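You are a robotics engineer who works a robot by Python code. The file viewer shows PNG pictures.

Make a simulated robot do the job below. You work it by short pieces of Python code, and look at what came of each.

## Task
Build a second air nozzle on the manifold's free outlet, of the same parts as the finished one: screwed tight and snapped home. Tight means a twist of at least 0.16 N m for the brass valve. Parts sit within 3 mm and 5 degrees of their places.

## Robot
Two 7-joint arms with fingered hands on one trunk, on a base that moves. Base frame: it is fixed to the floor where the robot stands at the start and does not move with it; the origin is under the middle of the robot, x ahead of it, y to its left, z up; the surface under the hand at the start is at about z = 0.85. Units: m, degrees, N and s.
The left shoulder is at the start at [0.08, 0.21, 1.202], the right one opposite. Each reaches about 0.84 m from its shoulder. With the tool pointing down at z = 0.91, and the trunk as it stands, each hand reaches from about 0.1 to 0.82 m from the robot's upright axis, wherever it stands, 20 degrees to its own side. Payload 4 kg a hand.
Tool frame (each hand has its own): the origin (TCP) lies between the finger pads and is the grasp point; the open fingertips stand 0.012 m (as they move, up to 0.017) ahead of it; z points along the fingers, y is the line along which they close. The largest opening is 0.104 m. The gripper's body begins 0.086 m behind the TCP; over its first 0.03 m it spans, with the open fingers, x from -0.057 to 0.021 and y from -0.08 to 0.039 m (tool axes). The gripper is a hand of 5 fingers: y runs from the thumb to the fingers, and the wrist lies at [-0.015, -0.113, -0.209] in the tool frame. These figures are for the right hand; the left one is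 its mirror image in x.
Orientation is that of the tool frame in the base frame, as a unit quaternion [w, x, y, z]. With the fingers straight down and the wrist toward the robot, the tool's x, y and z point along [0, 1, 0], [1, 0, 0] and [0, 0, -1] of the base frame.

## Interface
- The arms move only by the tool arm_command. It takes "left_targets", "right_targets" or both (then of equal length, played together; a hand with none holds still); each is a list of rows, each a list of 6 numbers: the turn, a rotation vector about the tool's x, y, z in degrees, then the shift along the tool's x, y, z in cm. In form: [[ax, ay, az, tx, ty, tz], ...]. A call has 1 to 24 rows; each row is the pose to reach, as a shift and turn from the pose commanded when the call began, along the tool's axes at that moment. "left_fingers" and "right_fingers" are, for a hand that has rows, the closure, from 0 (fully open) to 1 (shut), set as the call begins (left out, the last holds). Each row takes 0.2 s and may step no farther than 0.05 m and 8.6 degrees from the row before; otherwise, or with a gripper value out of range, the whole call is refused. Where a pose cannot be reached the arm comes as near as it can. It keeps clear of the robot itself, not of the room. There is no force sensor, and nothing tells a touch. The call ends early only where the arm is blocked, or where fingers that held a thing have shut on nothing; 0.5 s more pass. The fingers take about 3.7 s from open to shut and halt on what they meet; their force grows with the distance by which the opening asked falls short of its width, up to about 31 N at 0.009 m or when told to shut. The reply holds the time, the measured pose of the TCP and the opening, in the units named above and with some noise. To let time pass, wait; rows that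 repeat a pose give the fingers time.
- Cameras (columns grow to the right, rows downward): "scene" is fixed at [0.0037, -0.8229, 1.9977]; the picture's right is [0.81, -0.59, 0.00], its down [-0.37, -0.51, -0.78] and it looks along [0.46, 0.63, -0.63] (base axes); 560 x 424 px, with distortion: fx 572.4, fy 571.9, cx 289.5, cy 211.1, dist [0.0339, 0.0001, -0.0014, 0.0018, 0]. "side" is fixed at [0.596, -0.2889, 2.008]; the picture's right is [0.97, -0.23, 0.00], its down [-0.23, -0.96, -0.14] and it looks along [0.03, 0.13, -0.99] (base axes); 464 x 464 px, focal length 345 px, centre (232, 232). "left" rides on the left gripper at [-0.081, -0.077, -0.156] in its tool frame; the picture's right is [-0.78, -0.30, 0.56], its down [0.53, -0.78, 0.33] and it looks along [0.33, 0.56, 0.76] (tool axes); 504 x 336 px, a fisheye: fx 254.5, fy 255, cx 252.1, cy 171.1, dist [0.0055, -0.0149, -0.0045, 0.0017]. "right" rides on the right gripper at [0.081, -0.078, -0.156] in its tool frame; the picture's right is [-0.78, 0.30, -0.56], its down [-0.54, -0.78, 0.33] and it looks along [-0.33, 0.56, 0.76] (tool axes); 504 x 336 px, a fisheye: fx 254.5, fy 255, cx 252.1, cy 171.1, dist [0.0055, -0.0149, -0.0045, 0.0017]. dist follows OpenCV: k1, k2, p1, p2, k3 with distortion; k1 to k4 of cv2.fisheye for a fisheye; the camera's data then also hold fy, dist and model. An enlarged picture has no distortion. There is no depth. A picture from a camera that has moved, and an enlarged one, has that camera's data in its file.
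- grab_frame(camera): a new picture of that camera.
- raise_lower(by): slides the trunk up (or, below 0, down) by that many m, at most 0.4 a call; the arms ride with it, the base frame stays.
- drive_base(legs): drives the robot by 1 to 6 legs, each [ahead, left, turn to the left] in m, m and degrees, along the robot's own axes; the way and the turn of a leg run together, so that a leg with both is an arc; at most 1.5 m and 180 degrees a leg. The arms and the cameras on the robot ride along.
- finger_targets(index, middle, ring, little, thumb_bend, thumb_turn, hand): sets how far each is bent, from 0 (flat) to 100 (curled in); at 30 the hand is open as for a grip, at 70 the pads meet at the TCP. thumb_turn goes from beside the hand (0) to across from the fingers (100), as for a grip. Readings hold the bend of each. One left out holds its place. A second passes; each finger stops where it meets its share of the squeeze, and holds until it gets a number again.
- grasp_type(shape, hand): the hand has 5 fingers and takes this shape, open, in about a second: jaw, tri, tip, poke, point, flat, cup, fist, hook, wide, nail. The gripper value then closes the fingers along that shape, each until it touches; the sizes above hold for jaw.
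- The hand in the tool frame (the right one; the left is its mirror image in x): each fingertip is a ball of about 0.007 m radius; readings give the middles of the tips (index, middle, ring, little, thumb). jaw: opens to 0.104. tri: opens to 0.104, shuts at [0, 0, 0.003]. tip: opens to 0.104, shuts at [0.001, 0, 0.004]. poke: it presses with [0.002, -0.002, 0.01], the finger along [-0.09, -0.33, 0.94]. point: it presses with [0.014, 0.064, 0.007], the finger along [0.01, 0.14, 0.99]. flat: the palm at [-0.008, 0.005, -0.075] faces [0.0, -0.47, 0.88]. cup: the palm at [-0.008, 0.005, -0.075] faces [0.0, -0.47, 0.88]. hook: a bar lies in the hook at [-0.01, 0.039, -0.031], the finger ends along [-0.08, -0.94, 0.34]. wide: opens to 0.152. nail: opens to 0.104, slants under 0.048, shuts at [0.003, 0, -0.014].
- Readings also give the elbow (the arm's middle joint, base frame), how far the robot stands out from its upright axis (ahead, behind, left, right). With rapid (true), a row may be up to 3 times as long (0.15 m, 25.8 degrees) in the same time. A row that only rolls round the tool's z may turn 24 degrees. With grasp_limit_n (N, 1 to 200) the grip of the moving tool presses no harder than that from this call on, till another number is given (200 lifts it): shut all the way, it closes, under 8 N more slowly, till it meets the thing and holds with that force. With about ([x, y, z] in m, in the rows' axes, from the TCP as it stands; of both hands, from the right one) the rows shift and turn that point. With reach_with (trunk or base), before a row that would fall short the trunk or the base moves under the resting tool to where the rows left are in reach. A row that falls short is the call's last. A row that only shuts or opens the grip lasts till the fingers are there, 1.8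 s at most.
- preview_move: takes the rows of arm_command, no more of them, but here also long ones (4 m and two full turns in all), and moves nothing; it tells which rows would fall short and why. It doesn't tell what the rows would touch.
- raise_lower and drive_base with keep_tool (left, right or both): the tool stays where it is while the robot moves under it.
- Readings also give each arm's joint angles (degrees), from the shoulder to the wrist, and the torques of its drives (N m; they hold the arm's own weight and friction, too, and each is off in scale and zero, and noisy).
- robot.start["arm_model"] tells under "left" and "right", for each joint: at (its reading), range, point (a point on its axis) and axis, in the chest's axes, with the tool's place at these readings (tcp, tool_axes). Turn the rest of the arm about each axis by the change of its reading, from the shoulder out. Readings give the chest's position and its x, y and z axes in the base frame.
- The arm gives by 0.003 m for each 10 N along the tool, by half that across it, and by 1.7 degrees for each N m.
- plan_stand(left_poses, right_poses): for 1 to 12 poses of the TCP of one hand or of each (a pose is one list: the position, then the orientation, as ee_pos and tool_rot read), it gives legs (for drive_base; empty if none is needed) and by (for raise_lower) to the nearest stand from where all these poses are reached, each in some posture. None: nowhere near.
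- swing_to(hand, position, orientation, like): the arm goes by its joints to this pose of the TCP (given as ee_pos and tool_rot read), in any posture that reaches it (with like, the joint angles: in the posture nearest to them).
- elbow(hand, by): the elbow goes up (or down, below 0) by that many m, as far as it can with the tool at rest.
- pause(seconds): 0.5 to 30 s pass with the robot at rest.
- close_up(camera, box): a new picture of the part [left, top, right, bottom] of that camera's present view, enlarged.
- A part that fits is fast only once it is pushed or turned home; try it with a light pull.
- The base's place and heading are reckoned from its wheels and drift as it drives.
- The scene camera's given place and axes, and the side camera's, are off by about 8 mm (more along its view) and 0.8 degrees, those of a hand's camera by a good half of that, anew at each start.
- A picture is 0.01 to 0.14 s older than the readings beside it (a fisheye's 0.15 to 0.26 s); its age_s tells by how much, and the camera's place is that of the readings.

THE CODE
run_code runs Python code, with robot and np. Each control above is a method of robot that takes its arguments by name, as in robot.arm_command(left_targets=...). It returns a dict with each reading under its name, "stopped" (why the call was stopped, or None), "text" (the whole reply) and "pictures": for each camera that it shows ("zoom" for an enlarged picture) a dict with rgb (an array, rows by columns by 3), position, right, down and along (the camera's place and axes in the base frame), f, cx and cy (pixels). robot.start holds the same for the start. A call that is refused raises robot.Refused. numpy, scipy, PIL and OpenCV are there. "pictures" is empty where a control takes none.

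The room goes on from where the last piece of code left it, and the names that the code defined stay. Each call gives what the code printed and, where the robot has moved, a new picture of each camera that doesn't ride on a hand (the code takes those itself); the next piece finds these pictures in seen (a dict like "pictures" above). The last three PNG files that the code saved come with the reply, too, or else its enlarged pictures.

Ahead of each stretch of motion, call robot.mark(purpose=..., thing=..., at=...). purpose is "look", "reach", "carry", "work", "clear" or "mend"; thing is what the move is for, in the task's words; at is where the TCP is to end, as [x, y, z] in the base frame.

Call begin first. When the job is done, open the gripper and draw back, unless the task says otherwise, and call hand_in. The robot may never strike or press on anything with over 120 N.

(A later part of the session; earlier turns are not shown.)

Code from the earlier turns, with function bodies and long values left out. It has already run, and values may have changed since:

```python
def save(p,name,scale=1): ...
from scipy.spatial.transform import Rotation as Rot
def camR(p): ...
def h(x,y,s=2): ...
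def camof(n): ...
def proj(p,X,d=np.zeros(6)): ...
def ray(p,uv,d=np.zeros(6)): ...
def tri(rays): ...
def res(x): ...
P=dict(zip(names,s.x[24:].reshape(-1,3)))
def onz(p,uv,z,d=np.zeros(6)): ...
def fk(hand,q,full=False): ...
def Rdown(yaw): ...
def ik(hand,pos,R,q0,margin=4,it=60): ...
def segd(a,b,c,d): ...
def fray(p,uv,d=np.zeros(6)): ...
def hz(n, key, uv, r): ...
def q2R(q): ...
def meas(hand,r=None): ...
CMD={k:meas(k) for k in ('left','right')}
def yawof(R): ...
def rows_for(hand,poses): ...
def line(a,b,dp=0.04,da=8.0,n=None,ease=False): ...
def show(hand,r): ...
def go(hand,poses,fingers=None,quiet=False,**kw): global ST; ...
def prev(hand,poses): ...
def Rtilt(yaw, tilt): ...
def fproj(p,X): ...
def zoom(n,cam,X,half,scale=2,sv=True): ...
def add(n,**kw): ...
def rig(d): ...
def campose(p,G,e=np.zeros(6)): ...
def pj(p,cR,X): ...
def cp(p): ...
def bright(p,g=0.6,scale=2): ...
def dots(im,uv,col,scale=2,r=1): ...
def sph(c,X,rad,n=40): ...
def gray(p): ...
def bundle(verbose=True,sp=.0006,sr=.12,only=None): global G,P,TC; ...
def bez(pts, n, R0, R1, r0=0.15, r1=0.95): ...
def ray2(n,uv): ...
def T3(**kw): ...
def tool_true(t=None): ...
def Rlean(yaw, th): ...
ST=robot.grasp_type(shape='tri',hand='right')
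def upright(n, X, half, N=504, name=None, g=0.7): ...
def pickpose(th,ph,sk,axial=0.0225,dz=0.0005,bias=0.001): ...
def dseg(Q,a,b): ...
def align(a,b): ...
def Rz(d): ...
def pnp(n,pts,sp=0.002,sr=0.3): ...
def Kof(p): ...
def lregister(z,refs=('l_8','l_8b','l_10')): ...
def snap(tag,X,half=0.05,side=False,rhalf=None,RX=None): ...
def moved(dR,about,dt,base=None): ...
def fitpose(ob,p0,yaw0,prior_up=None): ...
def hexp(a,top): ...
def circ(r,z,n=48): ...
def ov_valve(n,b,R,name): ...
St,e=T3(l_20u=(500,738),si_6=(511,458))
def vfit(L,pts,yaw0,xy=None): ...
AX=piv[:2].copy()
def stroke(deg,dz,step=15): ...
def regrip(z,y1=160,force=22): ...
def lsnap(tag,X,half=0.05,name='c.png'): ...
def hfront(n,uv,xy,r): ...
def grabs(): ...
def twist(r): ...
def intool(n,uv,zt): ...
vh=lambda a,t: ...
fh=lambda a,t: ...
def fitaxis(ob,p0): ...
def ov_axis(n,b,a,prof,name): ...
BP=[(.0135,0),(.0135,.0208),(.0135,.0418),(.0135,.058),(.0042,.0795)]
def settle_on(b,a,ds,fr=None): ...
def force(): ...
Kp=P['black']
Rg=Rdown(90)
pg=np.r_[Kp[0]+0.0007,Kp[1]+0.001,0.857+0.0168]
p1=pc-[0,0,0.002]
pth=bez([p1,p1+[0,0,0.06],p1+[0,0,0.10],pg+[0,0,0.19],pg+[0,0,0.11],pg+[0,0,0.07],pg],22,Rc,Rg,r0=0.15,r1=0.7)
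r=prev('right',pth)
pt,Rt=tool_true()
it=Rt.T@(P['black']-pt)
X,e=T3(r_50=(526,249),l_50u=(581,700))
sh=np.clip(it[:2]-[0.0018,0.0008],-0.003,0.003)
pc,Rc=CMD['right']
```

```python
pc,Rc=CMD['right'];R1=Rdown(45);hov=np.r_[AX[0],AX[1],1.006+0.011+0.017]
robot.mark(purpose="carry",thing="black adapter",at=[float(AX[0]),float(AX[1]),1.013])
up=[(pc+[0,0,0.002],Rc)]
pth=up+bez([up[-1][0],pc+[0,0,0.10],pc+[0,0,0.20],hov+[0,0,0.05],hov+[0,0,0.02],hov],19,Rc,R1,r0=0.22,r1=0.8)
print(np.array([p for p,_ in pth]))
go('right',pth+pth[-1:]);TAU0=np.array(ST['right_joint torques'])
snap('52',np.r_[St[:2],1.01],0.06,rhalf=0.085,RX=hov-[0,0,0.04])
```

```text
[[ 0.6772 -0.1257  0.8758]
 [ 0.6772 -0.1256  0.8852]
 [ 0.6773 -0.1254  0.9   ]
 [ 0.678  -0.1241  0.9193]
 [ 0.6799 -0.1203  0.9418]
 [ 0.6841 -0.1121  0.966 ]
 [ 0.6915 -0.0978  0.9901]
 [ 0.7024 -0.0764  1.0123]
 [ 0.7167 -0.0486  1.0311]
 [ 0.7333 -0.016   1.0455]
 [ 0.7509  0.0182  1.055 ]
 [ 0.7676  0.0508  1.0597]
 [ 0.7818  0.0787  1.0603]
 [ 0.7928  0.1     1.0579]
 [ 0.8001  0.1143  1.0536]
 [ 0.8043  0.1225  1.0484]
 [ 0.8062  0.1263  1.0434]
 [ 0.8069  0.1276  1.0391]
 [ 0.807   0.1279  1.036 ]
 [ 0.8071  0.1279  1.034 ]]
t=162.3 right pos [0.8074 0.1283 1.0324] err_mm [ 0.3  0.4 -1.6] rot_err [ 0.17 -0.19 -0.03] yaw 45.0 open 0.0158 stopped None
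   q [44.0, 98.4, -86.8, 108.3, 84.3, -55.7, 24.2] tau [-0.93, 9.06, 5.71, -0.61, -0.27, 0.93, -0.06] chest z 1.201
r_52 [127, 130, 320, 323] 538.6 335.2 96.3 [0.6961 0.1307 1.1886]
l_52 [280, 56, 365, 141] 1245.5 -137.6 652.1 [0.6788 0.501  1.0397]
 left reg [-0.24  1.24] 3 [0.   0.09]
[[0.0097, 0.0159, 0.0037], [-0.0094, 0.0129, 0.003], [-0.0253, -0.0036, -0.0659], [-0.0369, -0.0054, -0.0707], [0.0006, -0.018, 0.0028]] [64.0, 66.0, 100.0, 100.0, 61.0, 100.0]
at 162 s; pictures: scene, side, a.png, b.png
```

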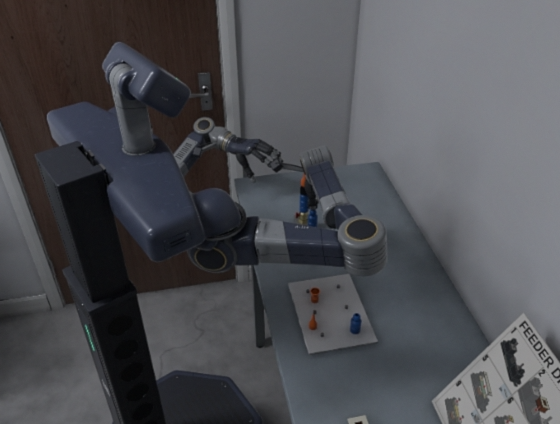

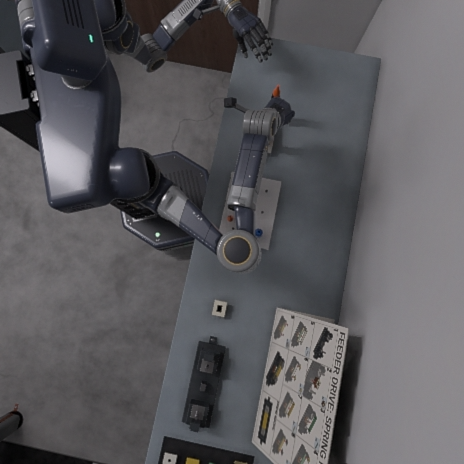

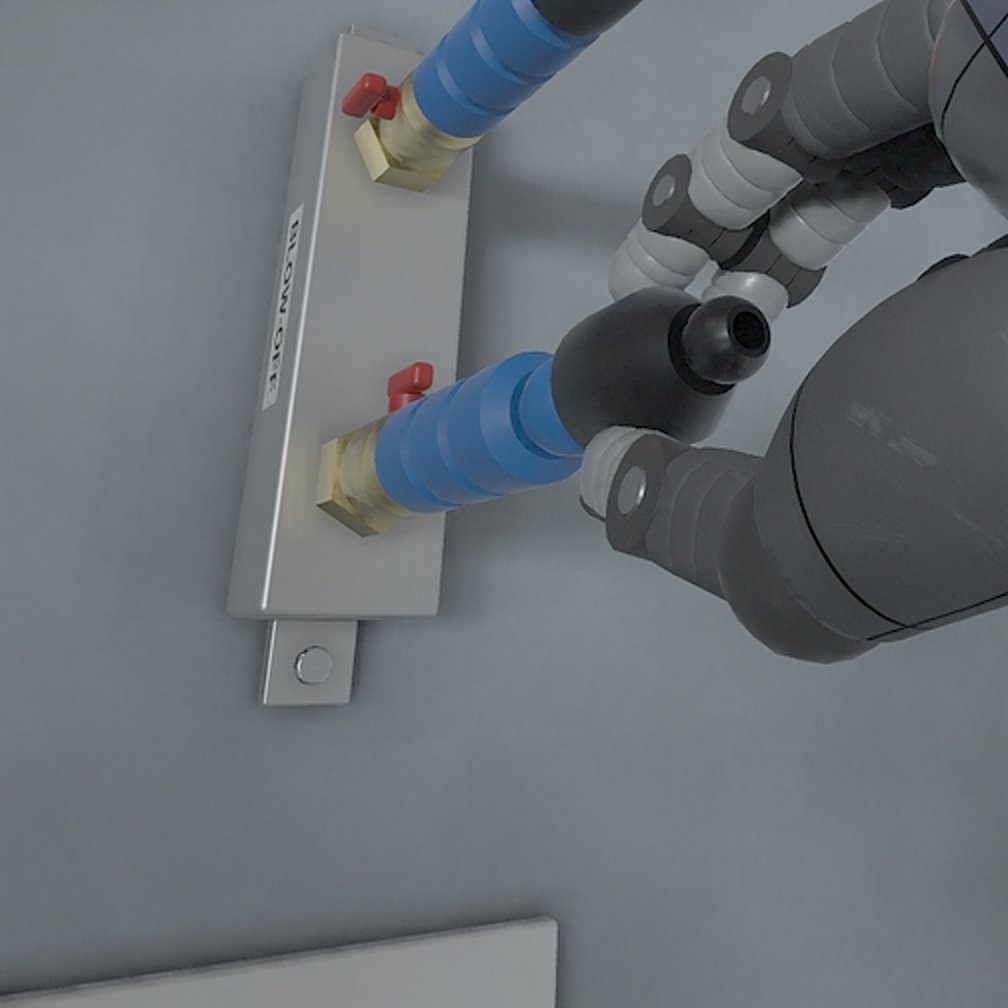

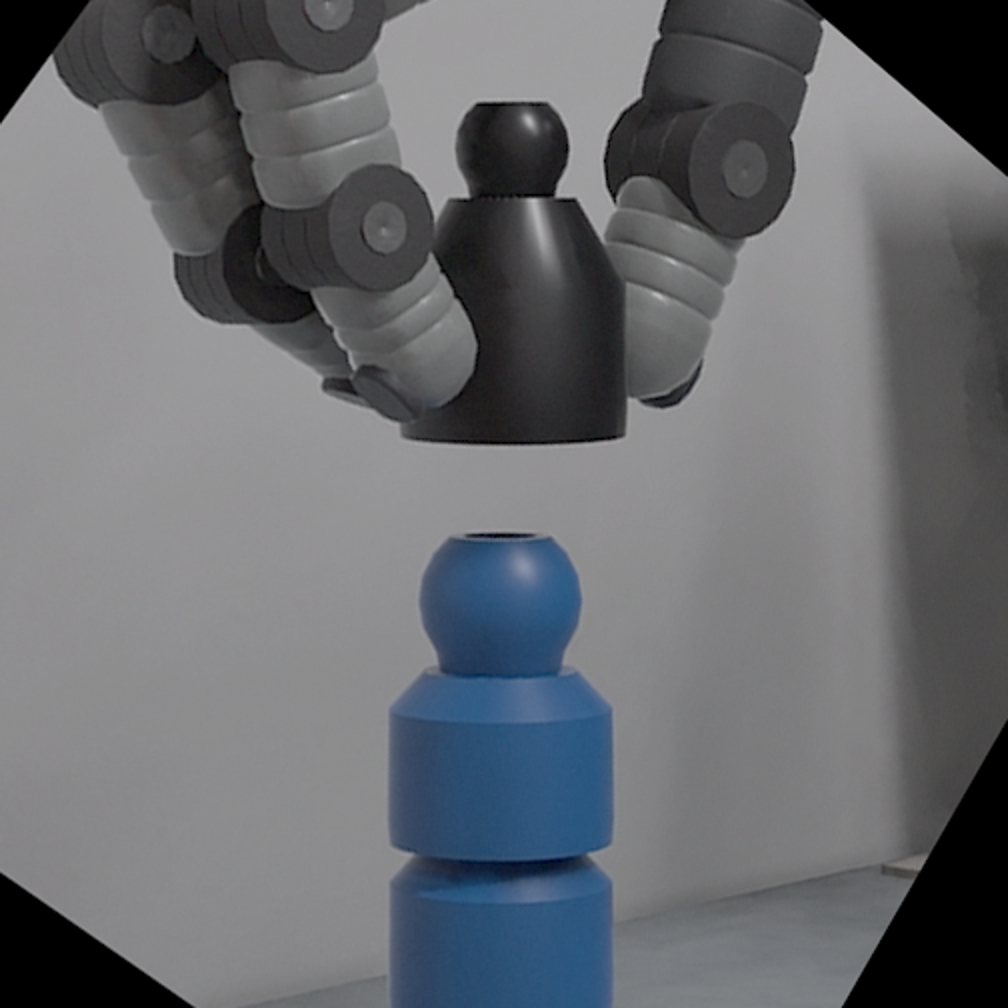

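```python
n='r_52';L='l_52u'
pnp(n,[(vh(60,0),(322,444)),(vh(60,1),(337,438)),(vh(120,0),(317,502)),(vh(120,1),(332,500)),(vh(180,0),(363,536)),(vh(180,1),(379,534)),(fh(0,0),(353,133)),(fh(60,0),(373,181)),(fh(60,1),(391,166)),(fh(120,0),(421,192)),(P['bolt'],(315,664))],sr=0.15)
bb,ab=fitaxis([(L,'pt',.0787,[(501,537)]),(L,'sil',.0135,[(389,780),(612,780),(390,950),(612,950)]),(L,'rim',(.0135,.058),[(501,722)]),
 (n,'rim',(.0135,0),[(375,458),(385,493)]),(n,'rim',(.0135,.058),[(479,420),(535,351),(545,484)]),(n,'sil',.0135,[(440,391),(460,508)])],np.r_[St[:2],0.9275])
tgt=bb+ab*0.071;print('ball',tgt)
b,a=fitaxis([(L,'pt',.040,[(512,102)]),(L,'pt',.0344,[(512,149)]),(L,'rim',(.0135,0),[(513,444),(450,443),(580,443)]),(L,'sil',.0135,[(400,430),(626,430),(625,300)]),
 (n,'pt',.040,[(748,329)]),(n,'pt',.0344,[(728,340)]),(n,'rim',(.0135,0),[(551,380),(560,418),(578,442)]),(n,'sil',.0135,[(600,310)])],np.r_[St[:2],1.017])
ov_axis(n,b,a,[(.0135,0),(.0135,.0187),(.0077,.0285),(.003,.04)],'a.png');ov_axis(n,bb,ab,BP,'b.png')
```

```text
pnp [-1.16 -1.61  2.53] [0.01 0.   0.02] rms 0.72
base [0.8078 0.1273 0.9275] off mm [ 0.25 -0.31] tilt [0.11 0.37] rms 0.64
ball [0.8079 0.1278 0.9985]
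base [0.8065 0.1281 1.0181] off mm [-1.04  0.5 ] tilt [-0.75  1.66] rms 1.21
at 162 s; pictures: a.png, b.png
```

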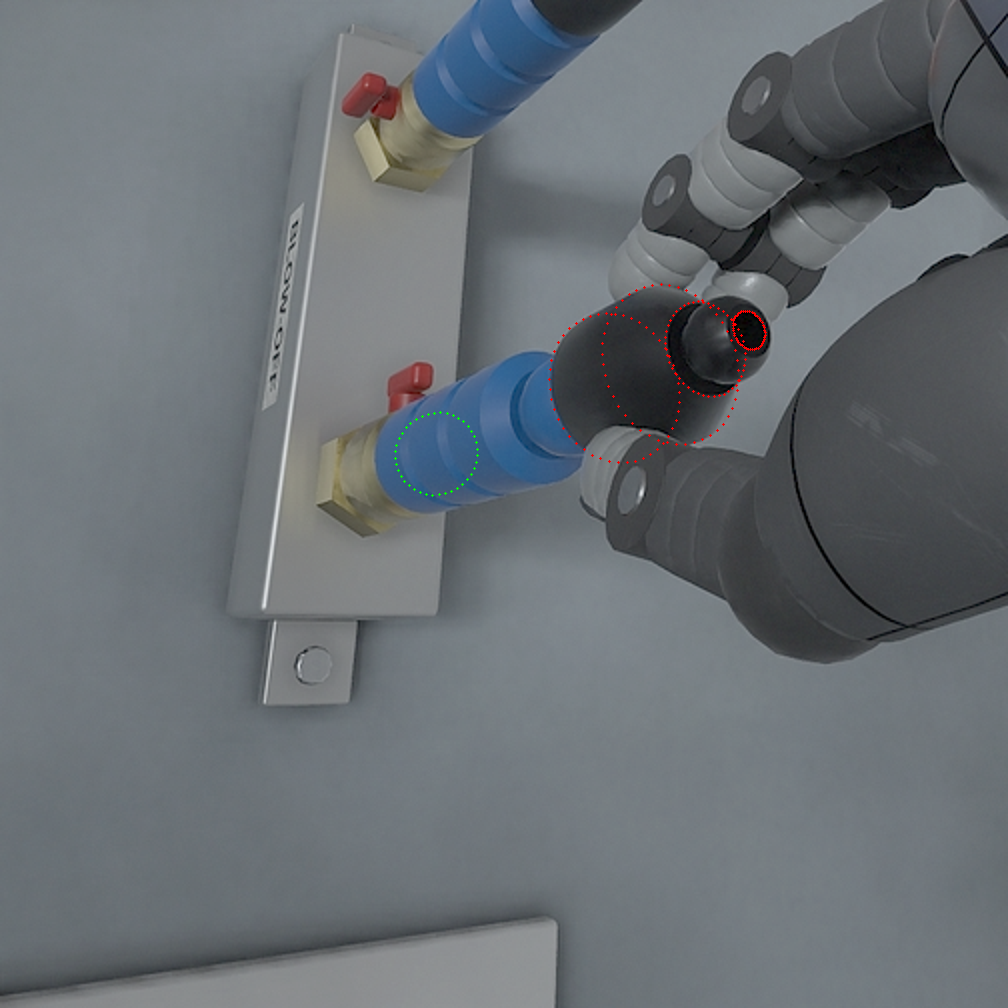

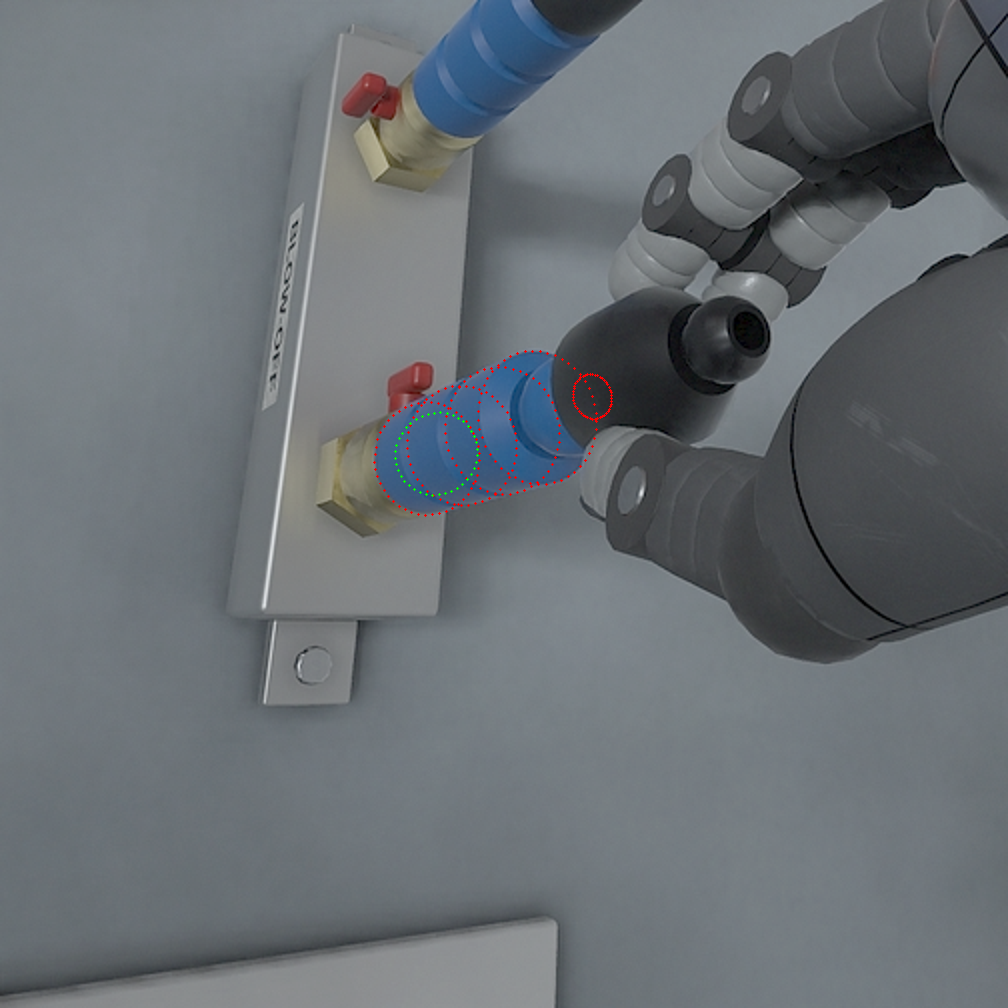

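```python
def settle_on(b,a,ds,xy):
    rv=Rot.from_matrix(align(a,np.array([0,0,1.]))).as_rotvec();dxy=np.r_[xy[:2]-b[:2],0]
    return [moved(Rot.from_rotvec(rv*min(1,(i+1)/3)).as_matrix(),b,dxy*min(1,(i+1)/3)-[0,0,d]) for i,d in enumerate(ds)]
go('right',settle_on(b,a,[.003,.007,.011,.014,.017,.0195,.021,.0215],tgt));force()
snap('53',np.r_[St[:2],1.0],0.06,rhalf=0.06,RX=CMD['right'][0]-[0,0,0.02])
```

```text
t=164.0 right pos [0.8096 0.126  1.0127] err_mm [ 0.9 -1.1  0.2] rot_err [ 0.04 -0.22 -0.03] yaw 45.0 open 0.0156 stopped None
   q [44.7, 94.6, -89.2, 107.9, 82.1, -53.2, 23.1] tau [-1.11, 9.05, 5.78, -0.1, -0.32, 0.97, -0.04] chest z 1.201
force by hand [-0.1  0.3  0.1]
r_53 [162, 151, 309, 297] 771.0 312.2 65.8 [0.6996 0.1257 1.1702]
l_53 [284, 62, 369, 146] 1243.9 -157.3 621.4 [0.6788 0.5009 1.0397]
 left reg: none
[[0.0097, 0.0159, 0.0037], [-0.0079, 0.0129, 0.0036], [-0.0253, -0.0036, -0.0659], [-0.0369, -0.0054, -0.0707], [-0.0008, -0.018, 0.002]] [64.0, 66.0, 100.0, 100.0, 62.0, 100.0]
at 164 s; pictures: scene, side, a.png, b.png
```

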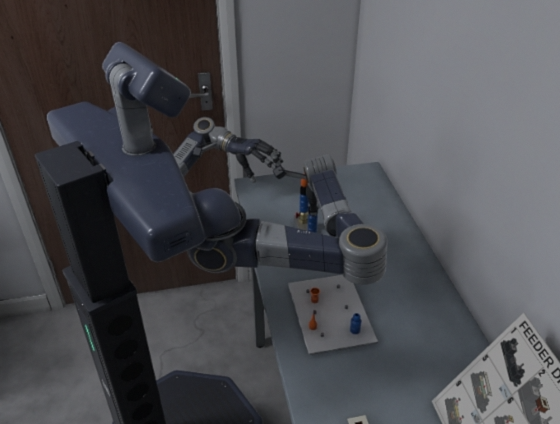

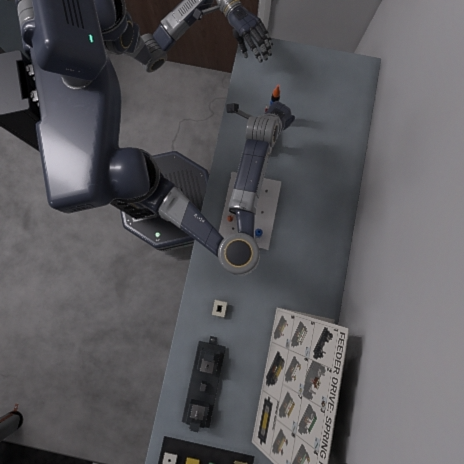

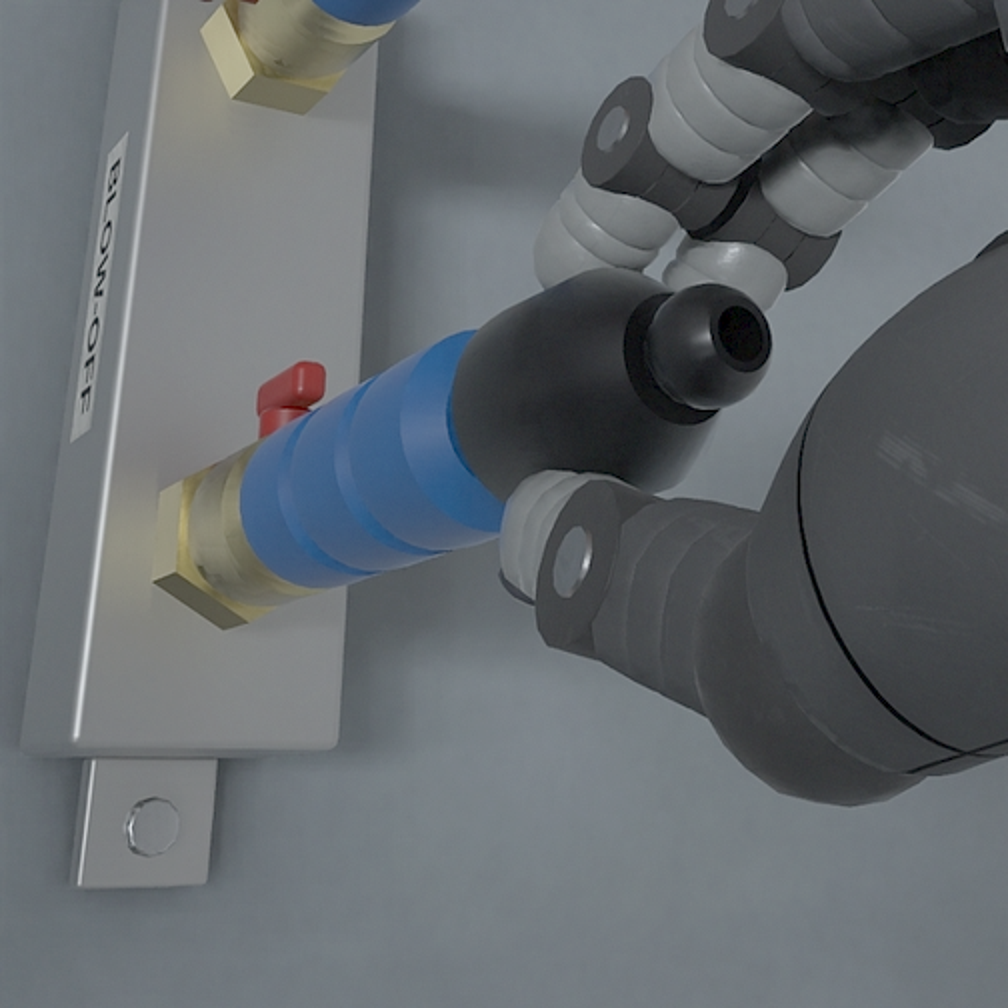

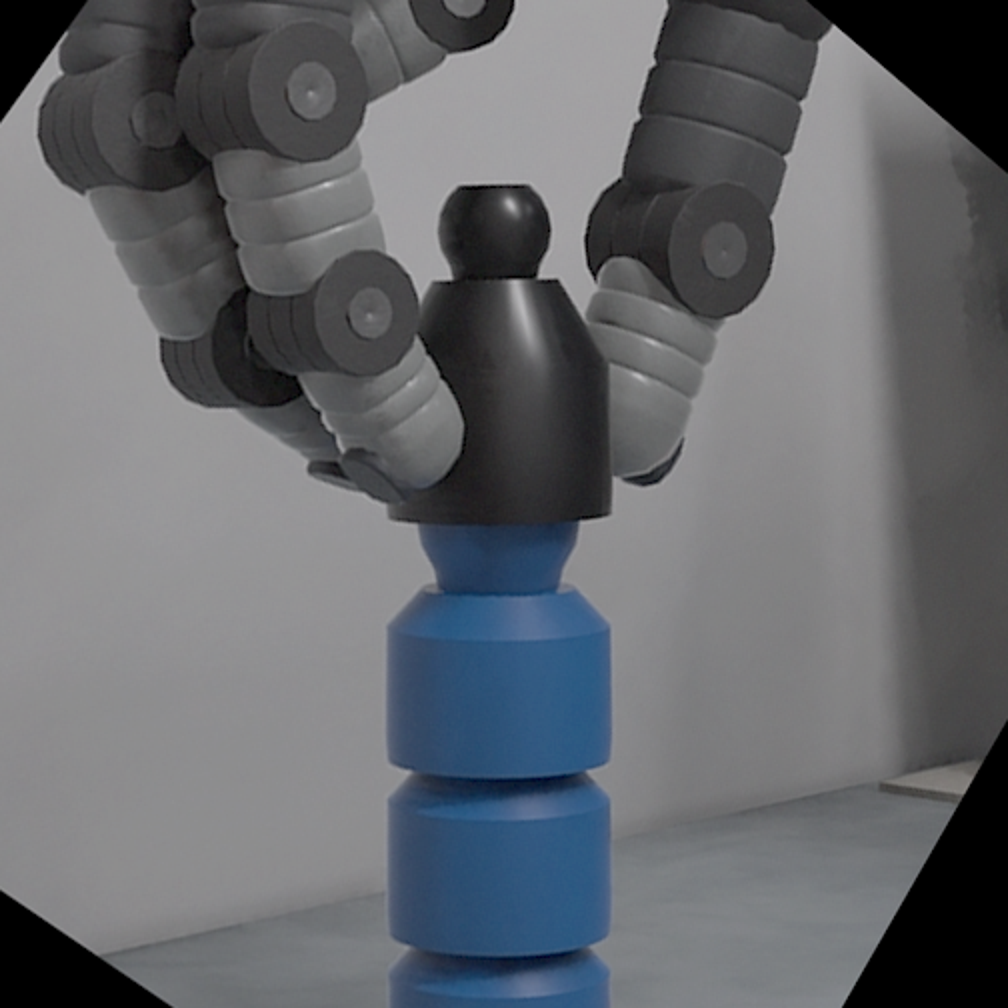

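```python
pc,Rc=CMD['right']
robot.mark(purpose="work",thing="black adapter",at=[float(v) for v in pc-[0,0,0.007]])
go('right',[(pc-[0,0,d],Rc) for d in (.002,.0045,.007,.009,.011,.0125,.0125)]);force()
snap('54',np.r_[St[:2],1.0],0.06,rhalf=0.06,RX=CMD['right'][0]-[0,0,0.015])
```

```text
t=165.5 right pos [0.8099 0.1281 1.0055] err_mm [1.2 1.  5.5] rot_err [ 0.12 -0.62 -0.04] yaw 45.0 open 0.0161 stopped None
   q [44.6, 93.9, -90.7, 107.7, 80.7, -51.7, 23.2] tau [-1.53, 6.9, 0.62, -0.36, -0.41, -0.1, -0.22] chest z 1.203
force by hand [  3.1   2.4 -15.1]
r_54 [160, 153, 307, 300] 766.8 319.6 56.7 [0.7001 0.1263 1.1629]
l_54 [284, 61, 368, 146] 1258.3 -159.1 628.7 [0.6785 0.5007 1.0395]
 left reg: none
[[0.0092, 0.0136, 0.0038], [-0.0083, 0.0123, 0.0031], [-0.0253, -0.0036, -0.0659], [-0.0369, -0.0054, -0.0707], [0.0, -0.0191, 0.003]] [65.0, 66.0, 100.0, 100.0, 62.0, 100.0]
at 166 s; pictures: scene, side, a.png, b.png
```

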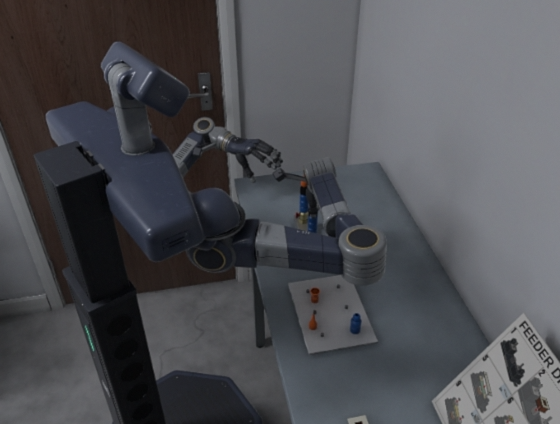

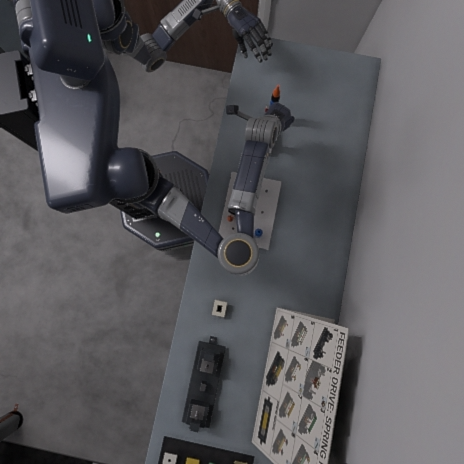

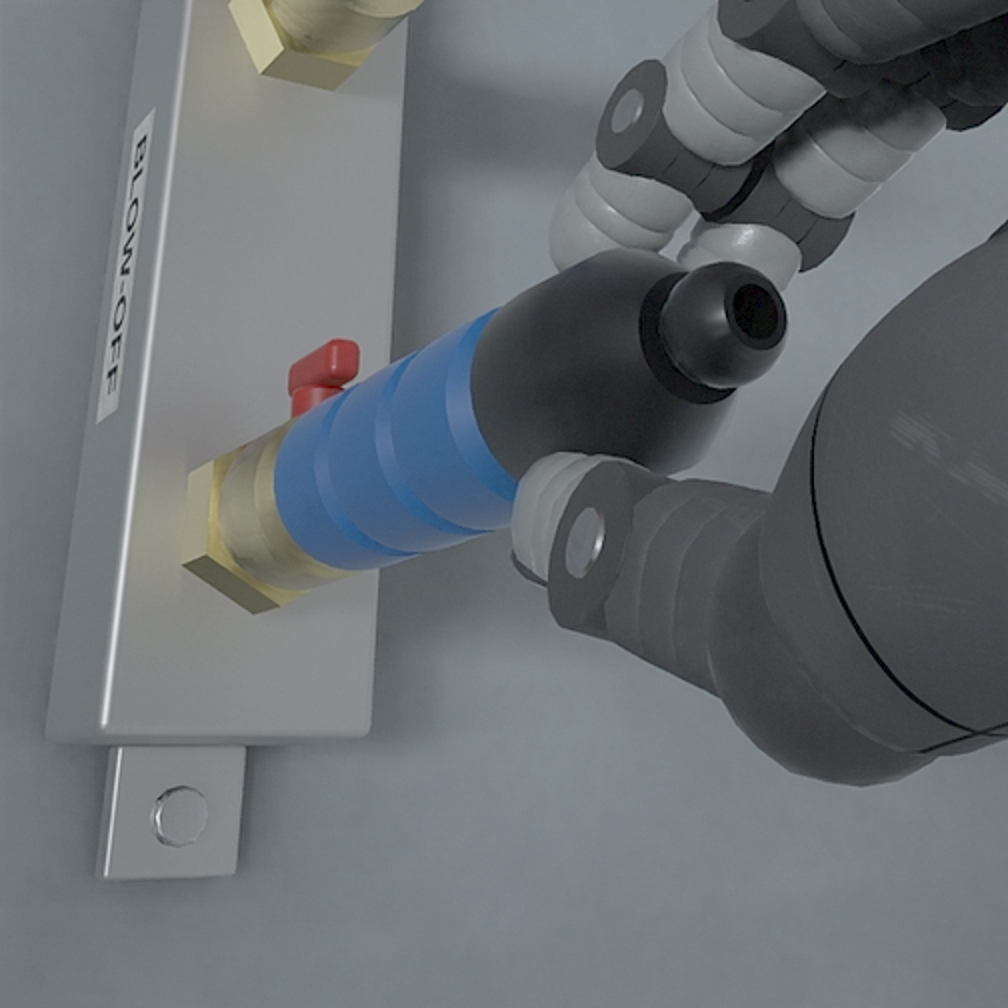

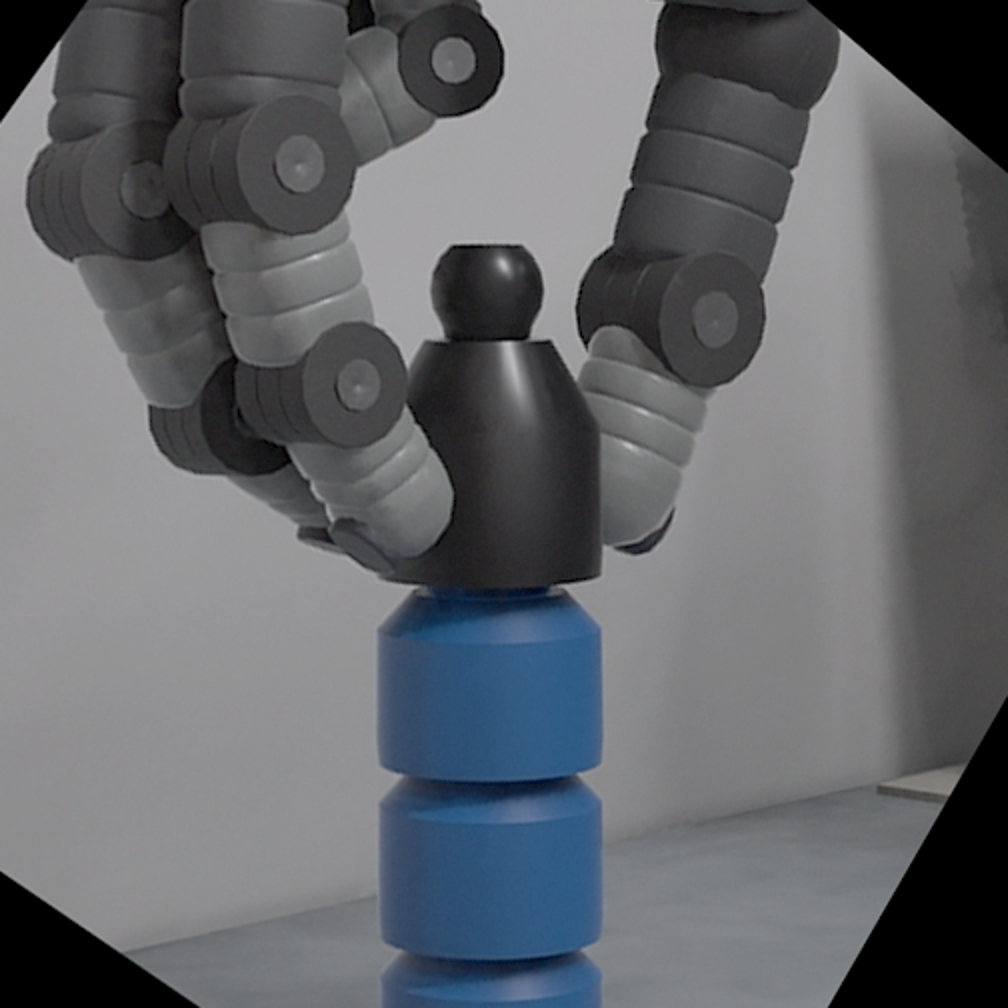

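```python
pc,Rc=CMD['right']
go('right',[(pc+[-0.0006*min(1,d/.006),0,d],Rc) for d in (.003,.006,.0083,.0092,.0092)]);force()
lsnap('55',np.r_[St[:2],1.0],0.06)
```

```text
t=166.6 right pos [0.8099 0.1277 1.0068] err_mm [ 1.8  0.6 -2.4] rot_err [-0.   -0.32 -0.03] yaw 45.0 open 0.0159 stopped None
   q [44.7, 94.2, -90.1, 108.1, 81.2, -52.5, 23.4] tau [0.01, 9.98, 7.33, 0.31, -0.27, 1.18, -0.06] chest z 1.2015
force by hand [-2.1 -2.3  6.5]
l_55 [284, 61, 369, 145] 1242.3 -157.1 626.4 [0.6791 0.5013 1.0396]
 left reg: none
at 167 s; pictures: scene, side, c.png
```

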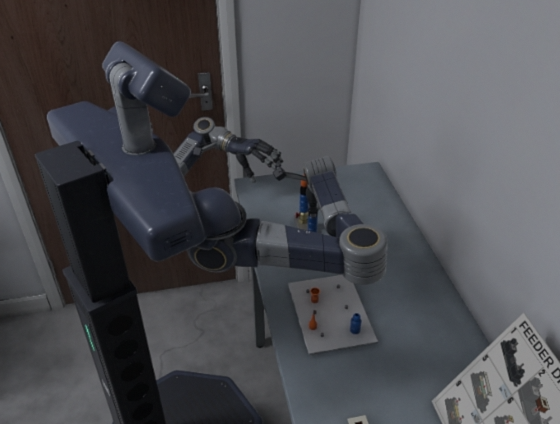

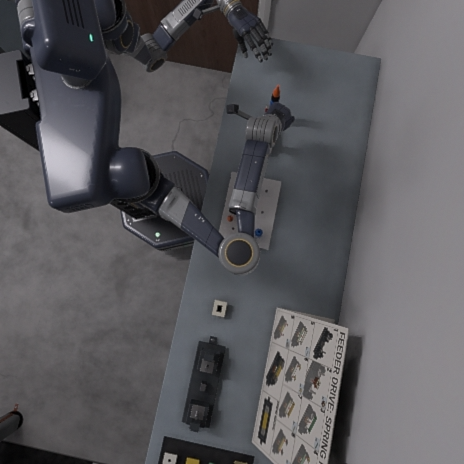

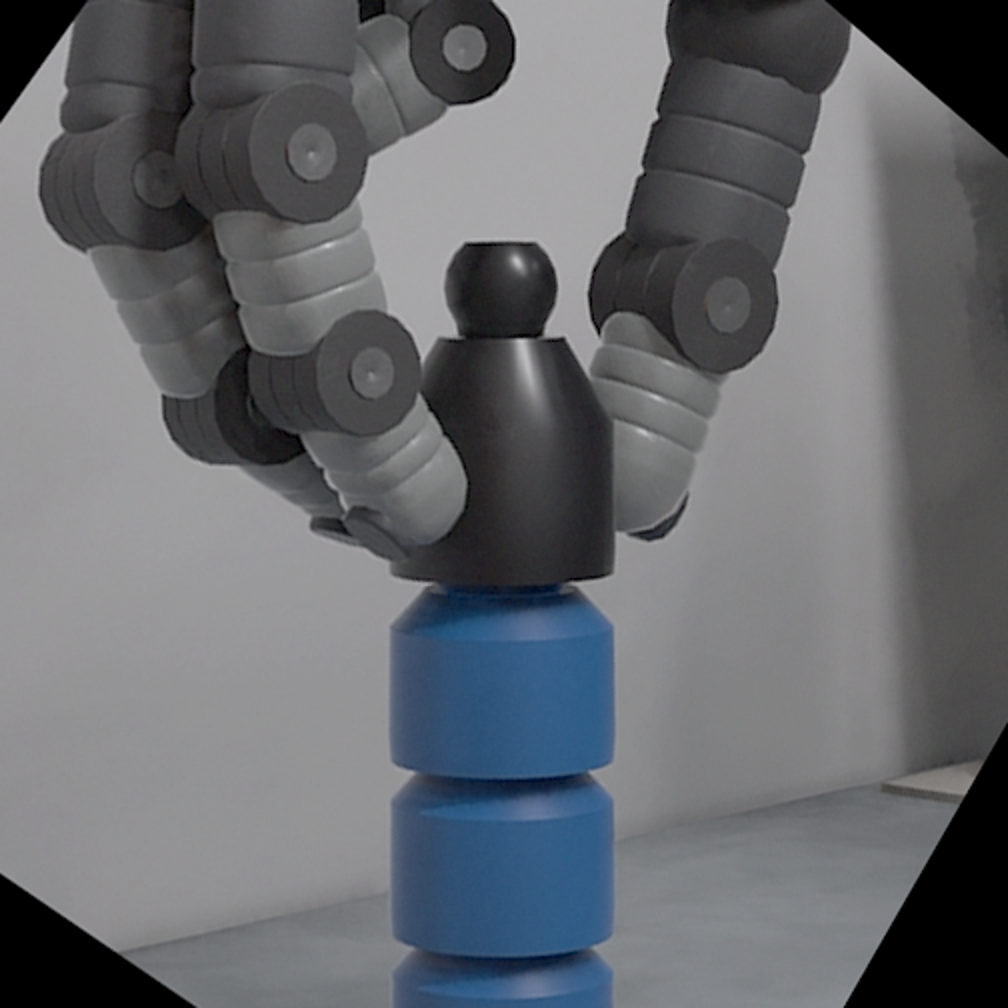

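```python
Op=P['orange'];Rg=Rdown(55);pg=np.r_[Op[0]+0.002,Op[1]+0.001,0.857+0.0152]
pc,Rc=CMD['right'];p1=pc-[0,0,0.0025]
pth=bez([p1,p1+[0,0,0.06],p1+[0,0,0.10],pg+[0,0,0.21],pg+[0,0,0.12],pg+[0,0,0.07],pg],23,Rc,Rg,r0=0.15,r1=0.7)
print(np.array([p for p,_ in pth])[[2,3,4,5,6,-8,-7,-6,-5,-4]])
r=prev('right',pth)
if 'every row is in reach' in r['text']:
    robot.mark(purpose="clear",thing="black adapter",at=[float(v) for v in pc+[0,0,0.05]])
    go('right',[(p1,Rc)]*4,fingers=0.63,quiet=True);print(ST['right_opening'])
    robot.mark(purpose="reach",thing="pointed orange tip",at=[float(v) for v in pg])
    go('right',pth+pth[-1:])
    lsnap('60s',np.r_[St[:2],0.965],0.085)
    snap('60',np.r_[Op[:2],0.885],0.06,rhalf=0.06,RX=pg)
```

```text
[[ 0.8072  0.1259  1.0294]
 [ 0.8051  0.1231  1.0399]
 [ 0.8006  0.1173  1.0502]
 [ 0.7927  0.1071  1.0594]
 [ 0.7808  0.0917  1.0661]
 [ 0.6405 -0.0899  0.9661]
 [ 0.6372 -0.0942  0.9472]
 [ 0.6356 -0.0963  0.9296]
 [ 0.635  -0.0972  0.9136]
 [ 0.6348 -0.0974  0.8995]]
right hand would fall short: row 20, 21, 22, 23 (row 20: joint 1, 6 at its end (1 is at the shoulder); short by 0.008 m and 0.0 degrees; another posture of the arm reaches the last pose; with reach_with the robot looks for a place from which the rows are in reach)
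right fingertips at the last pose, as now bent (base frame): [[0.636, -0.08, 0.868], [0.649, -0.091, 0.868], [0.653, -0.115, 0.938], [0.662, -0.123, 0.942], [0.625, -0.112, 0.869]]
at 167 s; pictures: scene, side
```

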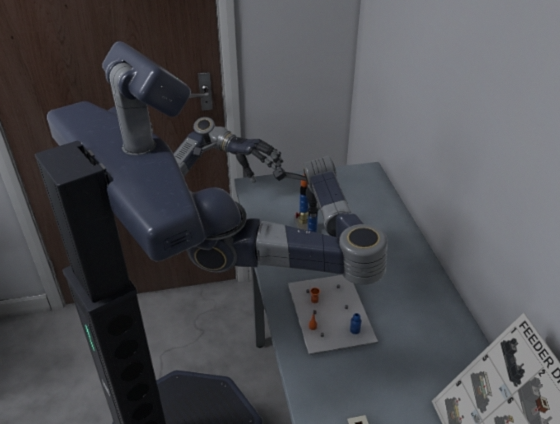

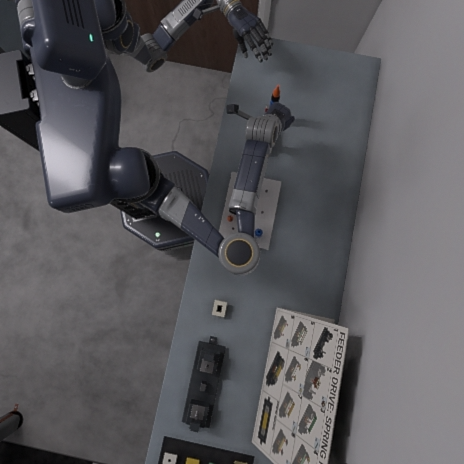

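```python
for y in (66,125):
    Rg=Rdown(y)
    pth=bez([p1,p1+[0,0,0.06],p1+[0,0,0.10],pg+[0,0,0.21],pg+[0,0,0.12],pg+[0,0,0.07],pg],23,Rc,Rg,r0=0.15,r1=0.7)
    print(y);r=prev('right',pth)
```

```text
66
right hand would fall short: row 23 (row 23: joint 1, 6 at its end (1 is at the shoulder); short by 0.008 m and 0.0 degrees; another posture of the arm reaches the last pose; with reach_with the robot looks for a place from which the rows are in reach)
right fingertips at the last pose, as now bent (base frame): [[0.633, -0.08, 0.868], [0.648, -0.089, 0.868], [0.656, -0.111, 0.938], [0.666, -0.117, 0.942], [0.628, -0.114, 0.869]]
125
every row is in reach
right fingertips at the last pose, as now bent (base frame): [[0.619, -0.09, 0.867], [0.634, -0.082, 0.868], [0.658, -0.086, 0.938], [0.668, -0.08, 0.942], [0.645, -0.112, 0.869]]
at 167 s; pictures: scene, side
```

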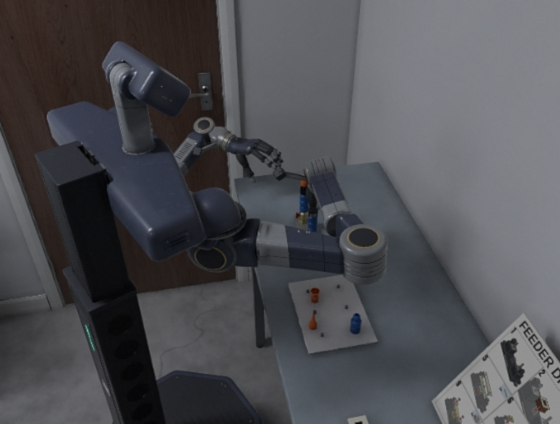

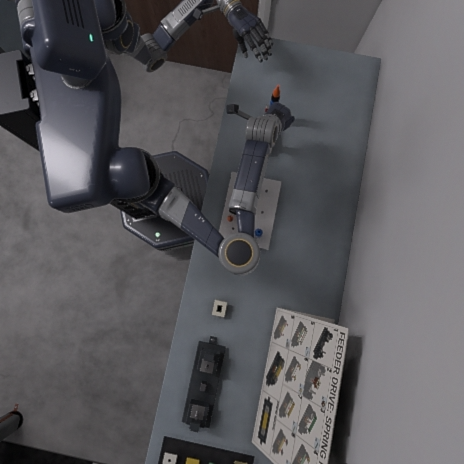

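```python
robot.mark(purpose="clear",thing="black adapter",at=[float(v) for v in pc+[0,0,0.05]])
go('right',[(p1,Rc)]*4,fingers=0.62,quiet=True);print(ST['right_opening'])
robot.mark(purpose="reach",thing="pointed orange tip",at=[float(v) for v in pg])
go('right',pth+pth[-1:])
lsnap('60s',np.r_[St[:2],0.965],0.085)
snap('60',np.r_[Op[:2],0.885],0.06,rhalf=0.06,RX=pg)
```

```text
0.0392
t=172.9 right pos [ 0.6352 -0.0982  0.8712] err_mm [ 0.5 -0.7 -1. ] rot_err [ 0.03 -0.11 -0.09] yaw 124.9 open 0.0397 stopped None
   q [83.3, 70.3, -100.2, 101.3, 104.4, -93.6, -104.6] tau [-0.49, 7.97, 4.27, 2.96, 0.7, 0.01, -0.03] chest z 1.2023
l_60s [279, 62, 398, 181] 851.7 -90.6 454.9 [0.6794 0.4994 1.0388]
 left reg [-0.66  0.94] 18 [0.29 0.49]
r_60 [169, 137, 327, 296] 718.9 265.9 102.3 [ 0.6138 -0.2072  1.0293]
l_60 [407, 57, 461, 111] 1013.1 -723.1 726.1 [0.6794 0.4994 1.0388]
 left reg [0.   0.14] 9 [0.18 0.11]
[[0.0092, 0.0271, 0.0038], [-0.0078, 0.0274, 0.0046], [-0.0251, -0.0073, -0.0563], [-0.0367, -0.0073, -0.0622], [0.0002, -0.0277, 0.0033]] [54.0, 55.0, 95.0, 97.0, 55.0, 100.0]
at 173 s; pictures: scene, side, c.png, a.png, b.png
```

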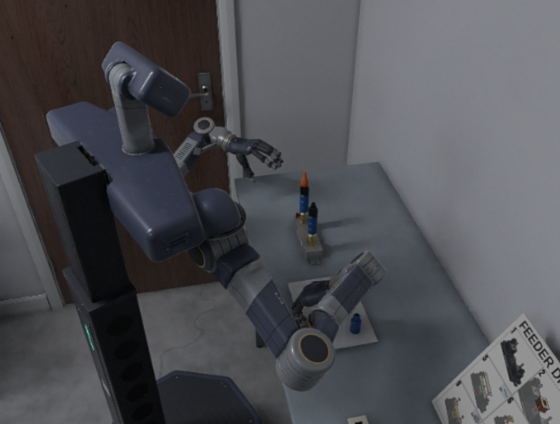

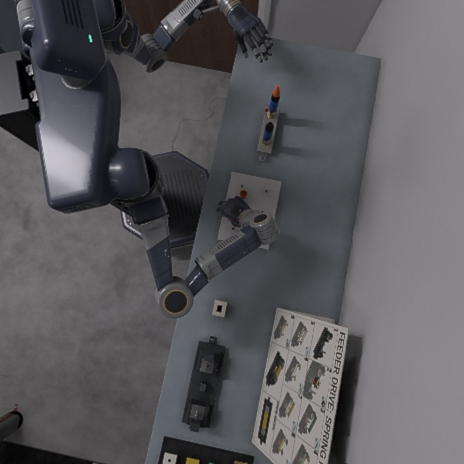

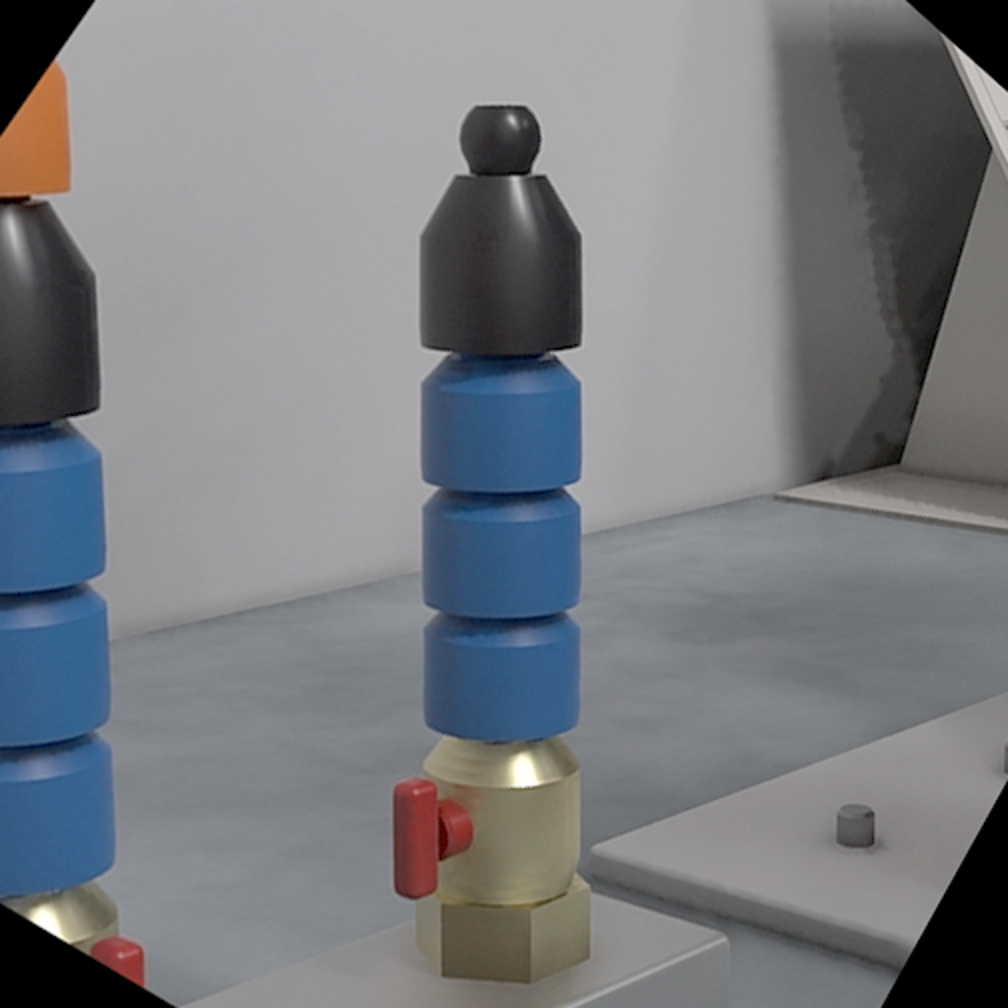

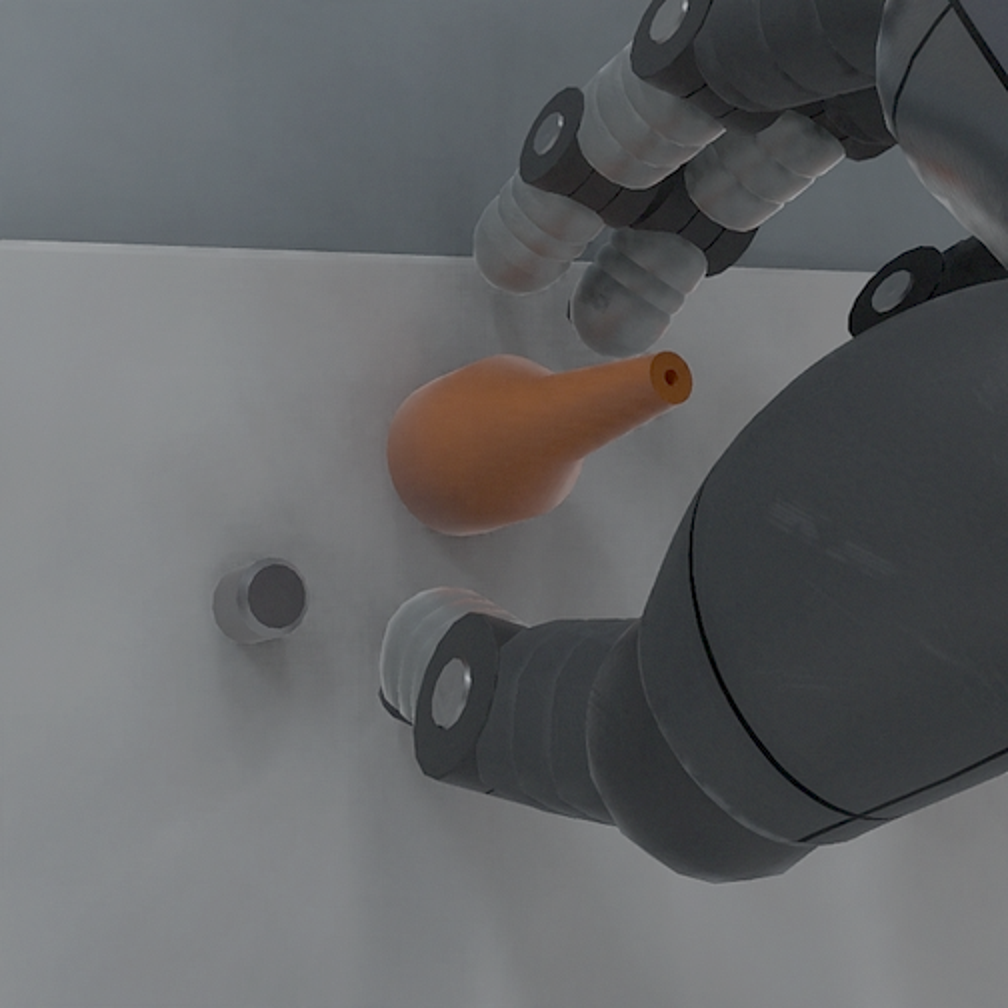

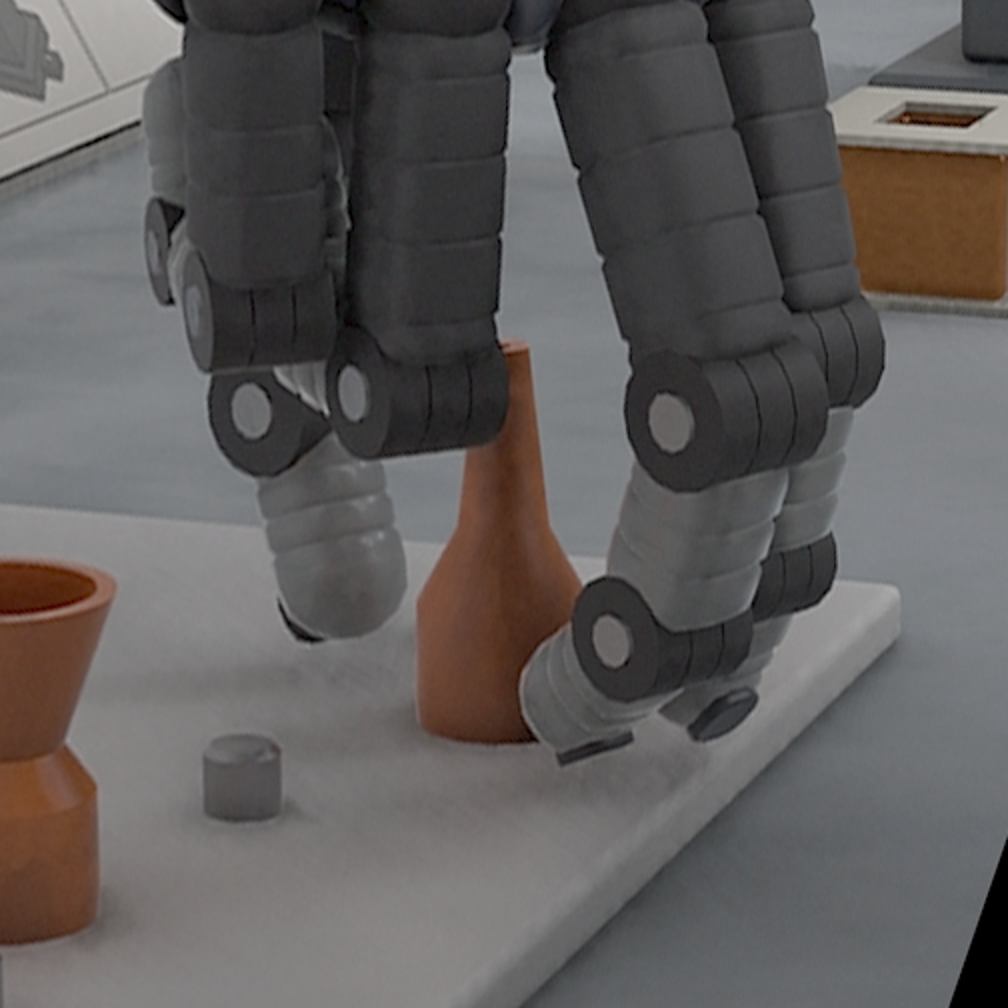

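```python
pnp('r_60',[(P['orange'],(671,378)),(P['peg3'],(276,596))],sp=0.002,sr=0.12)
pt,Rt=tool_true();it=Rt.T@(P['orange']-pt);print('top in tool',it,'tcp z',pt[2])
for nm,kw in [('middle',dict(r_60=(620,309),l_60u=(582,692))),('thumb',dict(r_60=(441,648),l_60u=(342,573)))]:
    X,e=T3(**kw);print(nm,(1000*Rg.T@(X-np.r_[Op[:2],0.857])).round(1),e)
```

```text
pnp [-0.37  0.12  1.67] [-0.01 -0.    0.  ] rms 0.14
top in tool [ 0.0019  0.0008 -0.031 ] tcp z 0.8728700307674262
middle [-10.7  26.9 -12.7] [0.0, 0.0]
thumb [ -1.4 -28.2 -13.7] [0.8, 0.8]
at 173 s; pictures: none, as the robot has not moved
```

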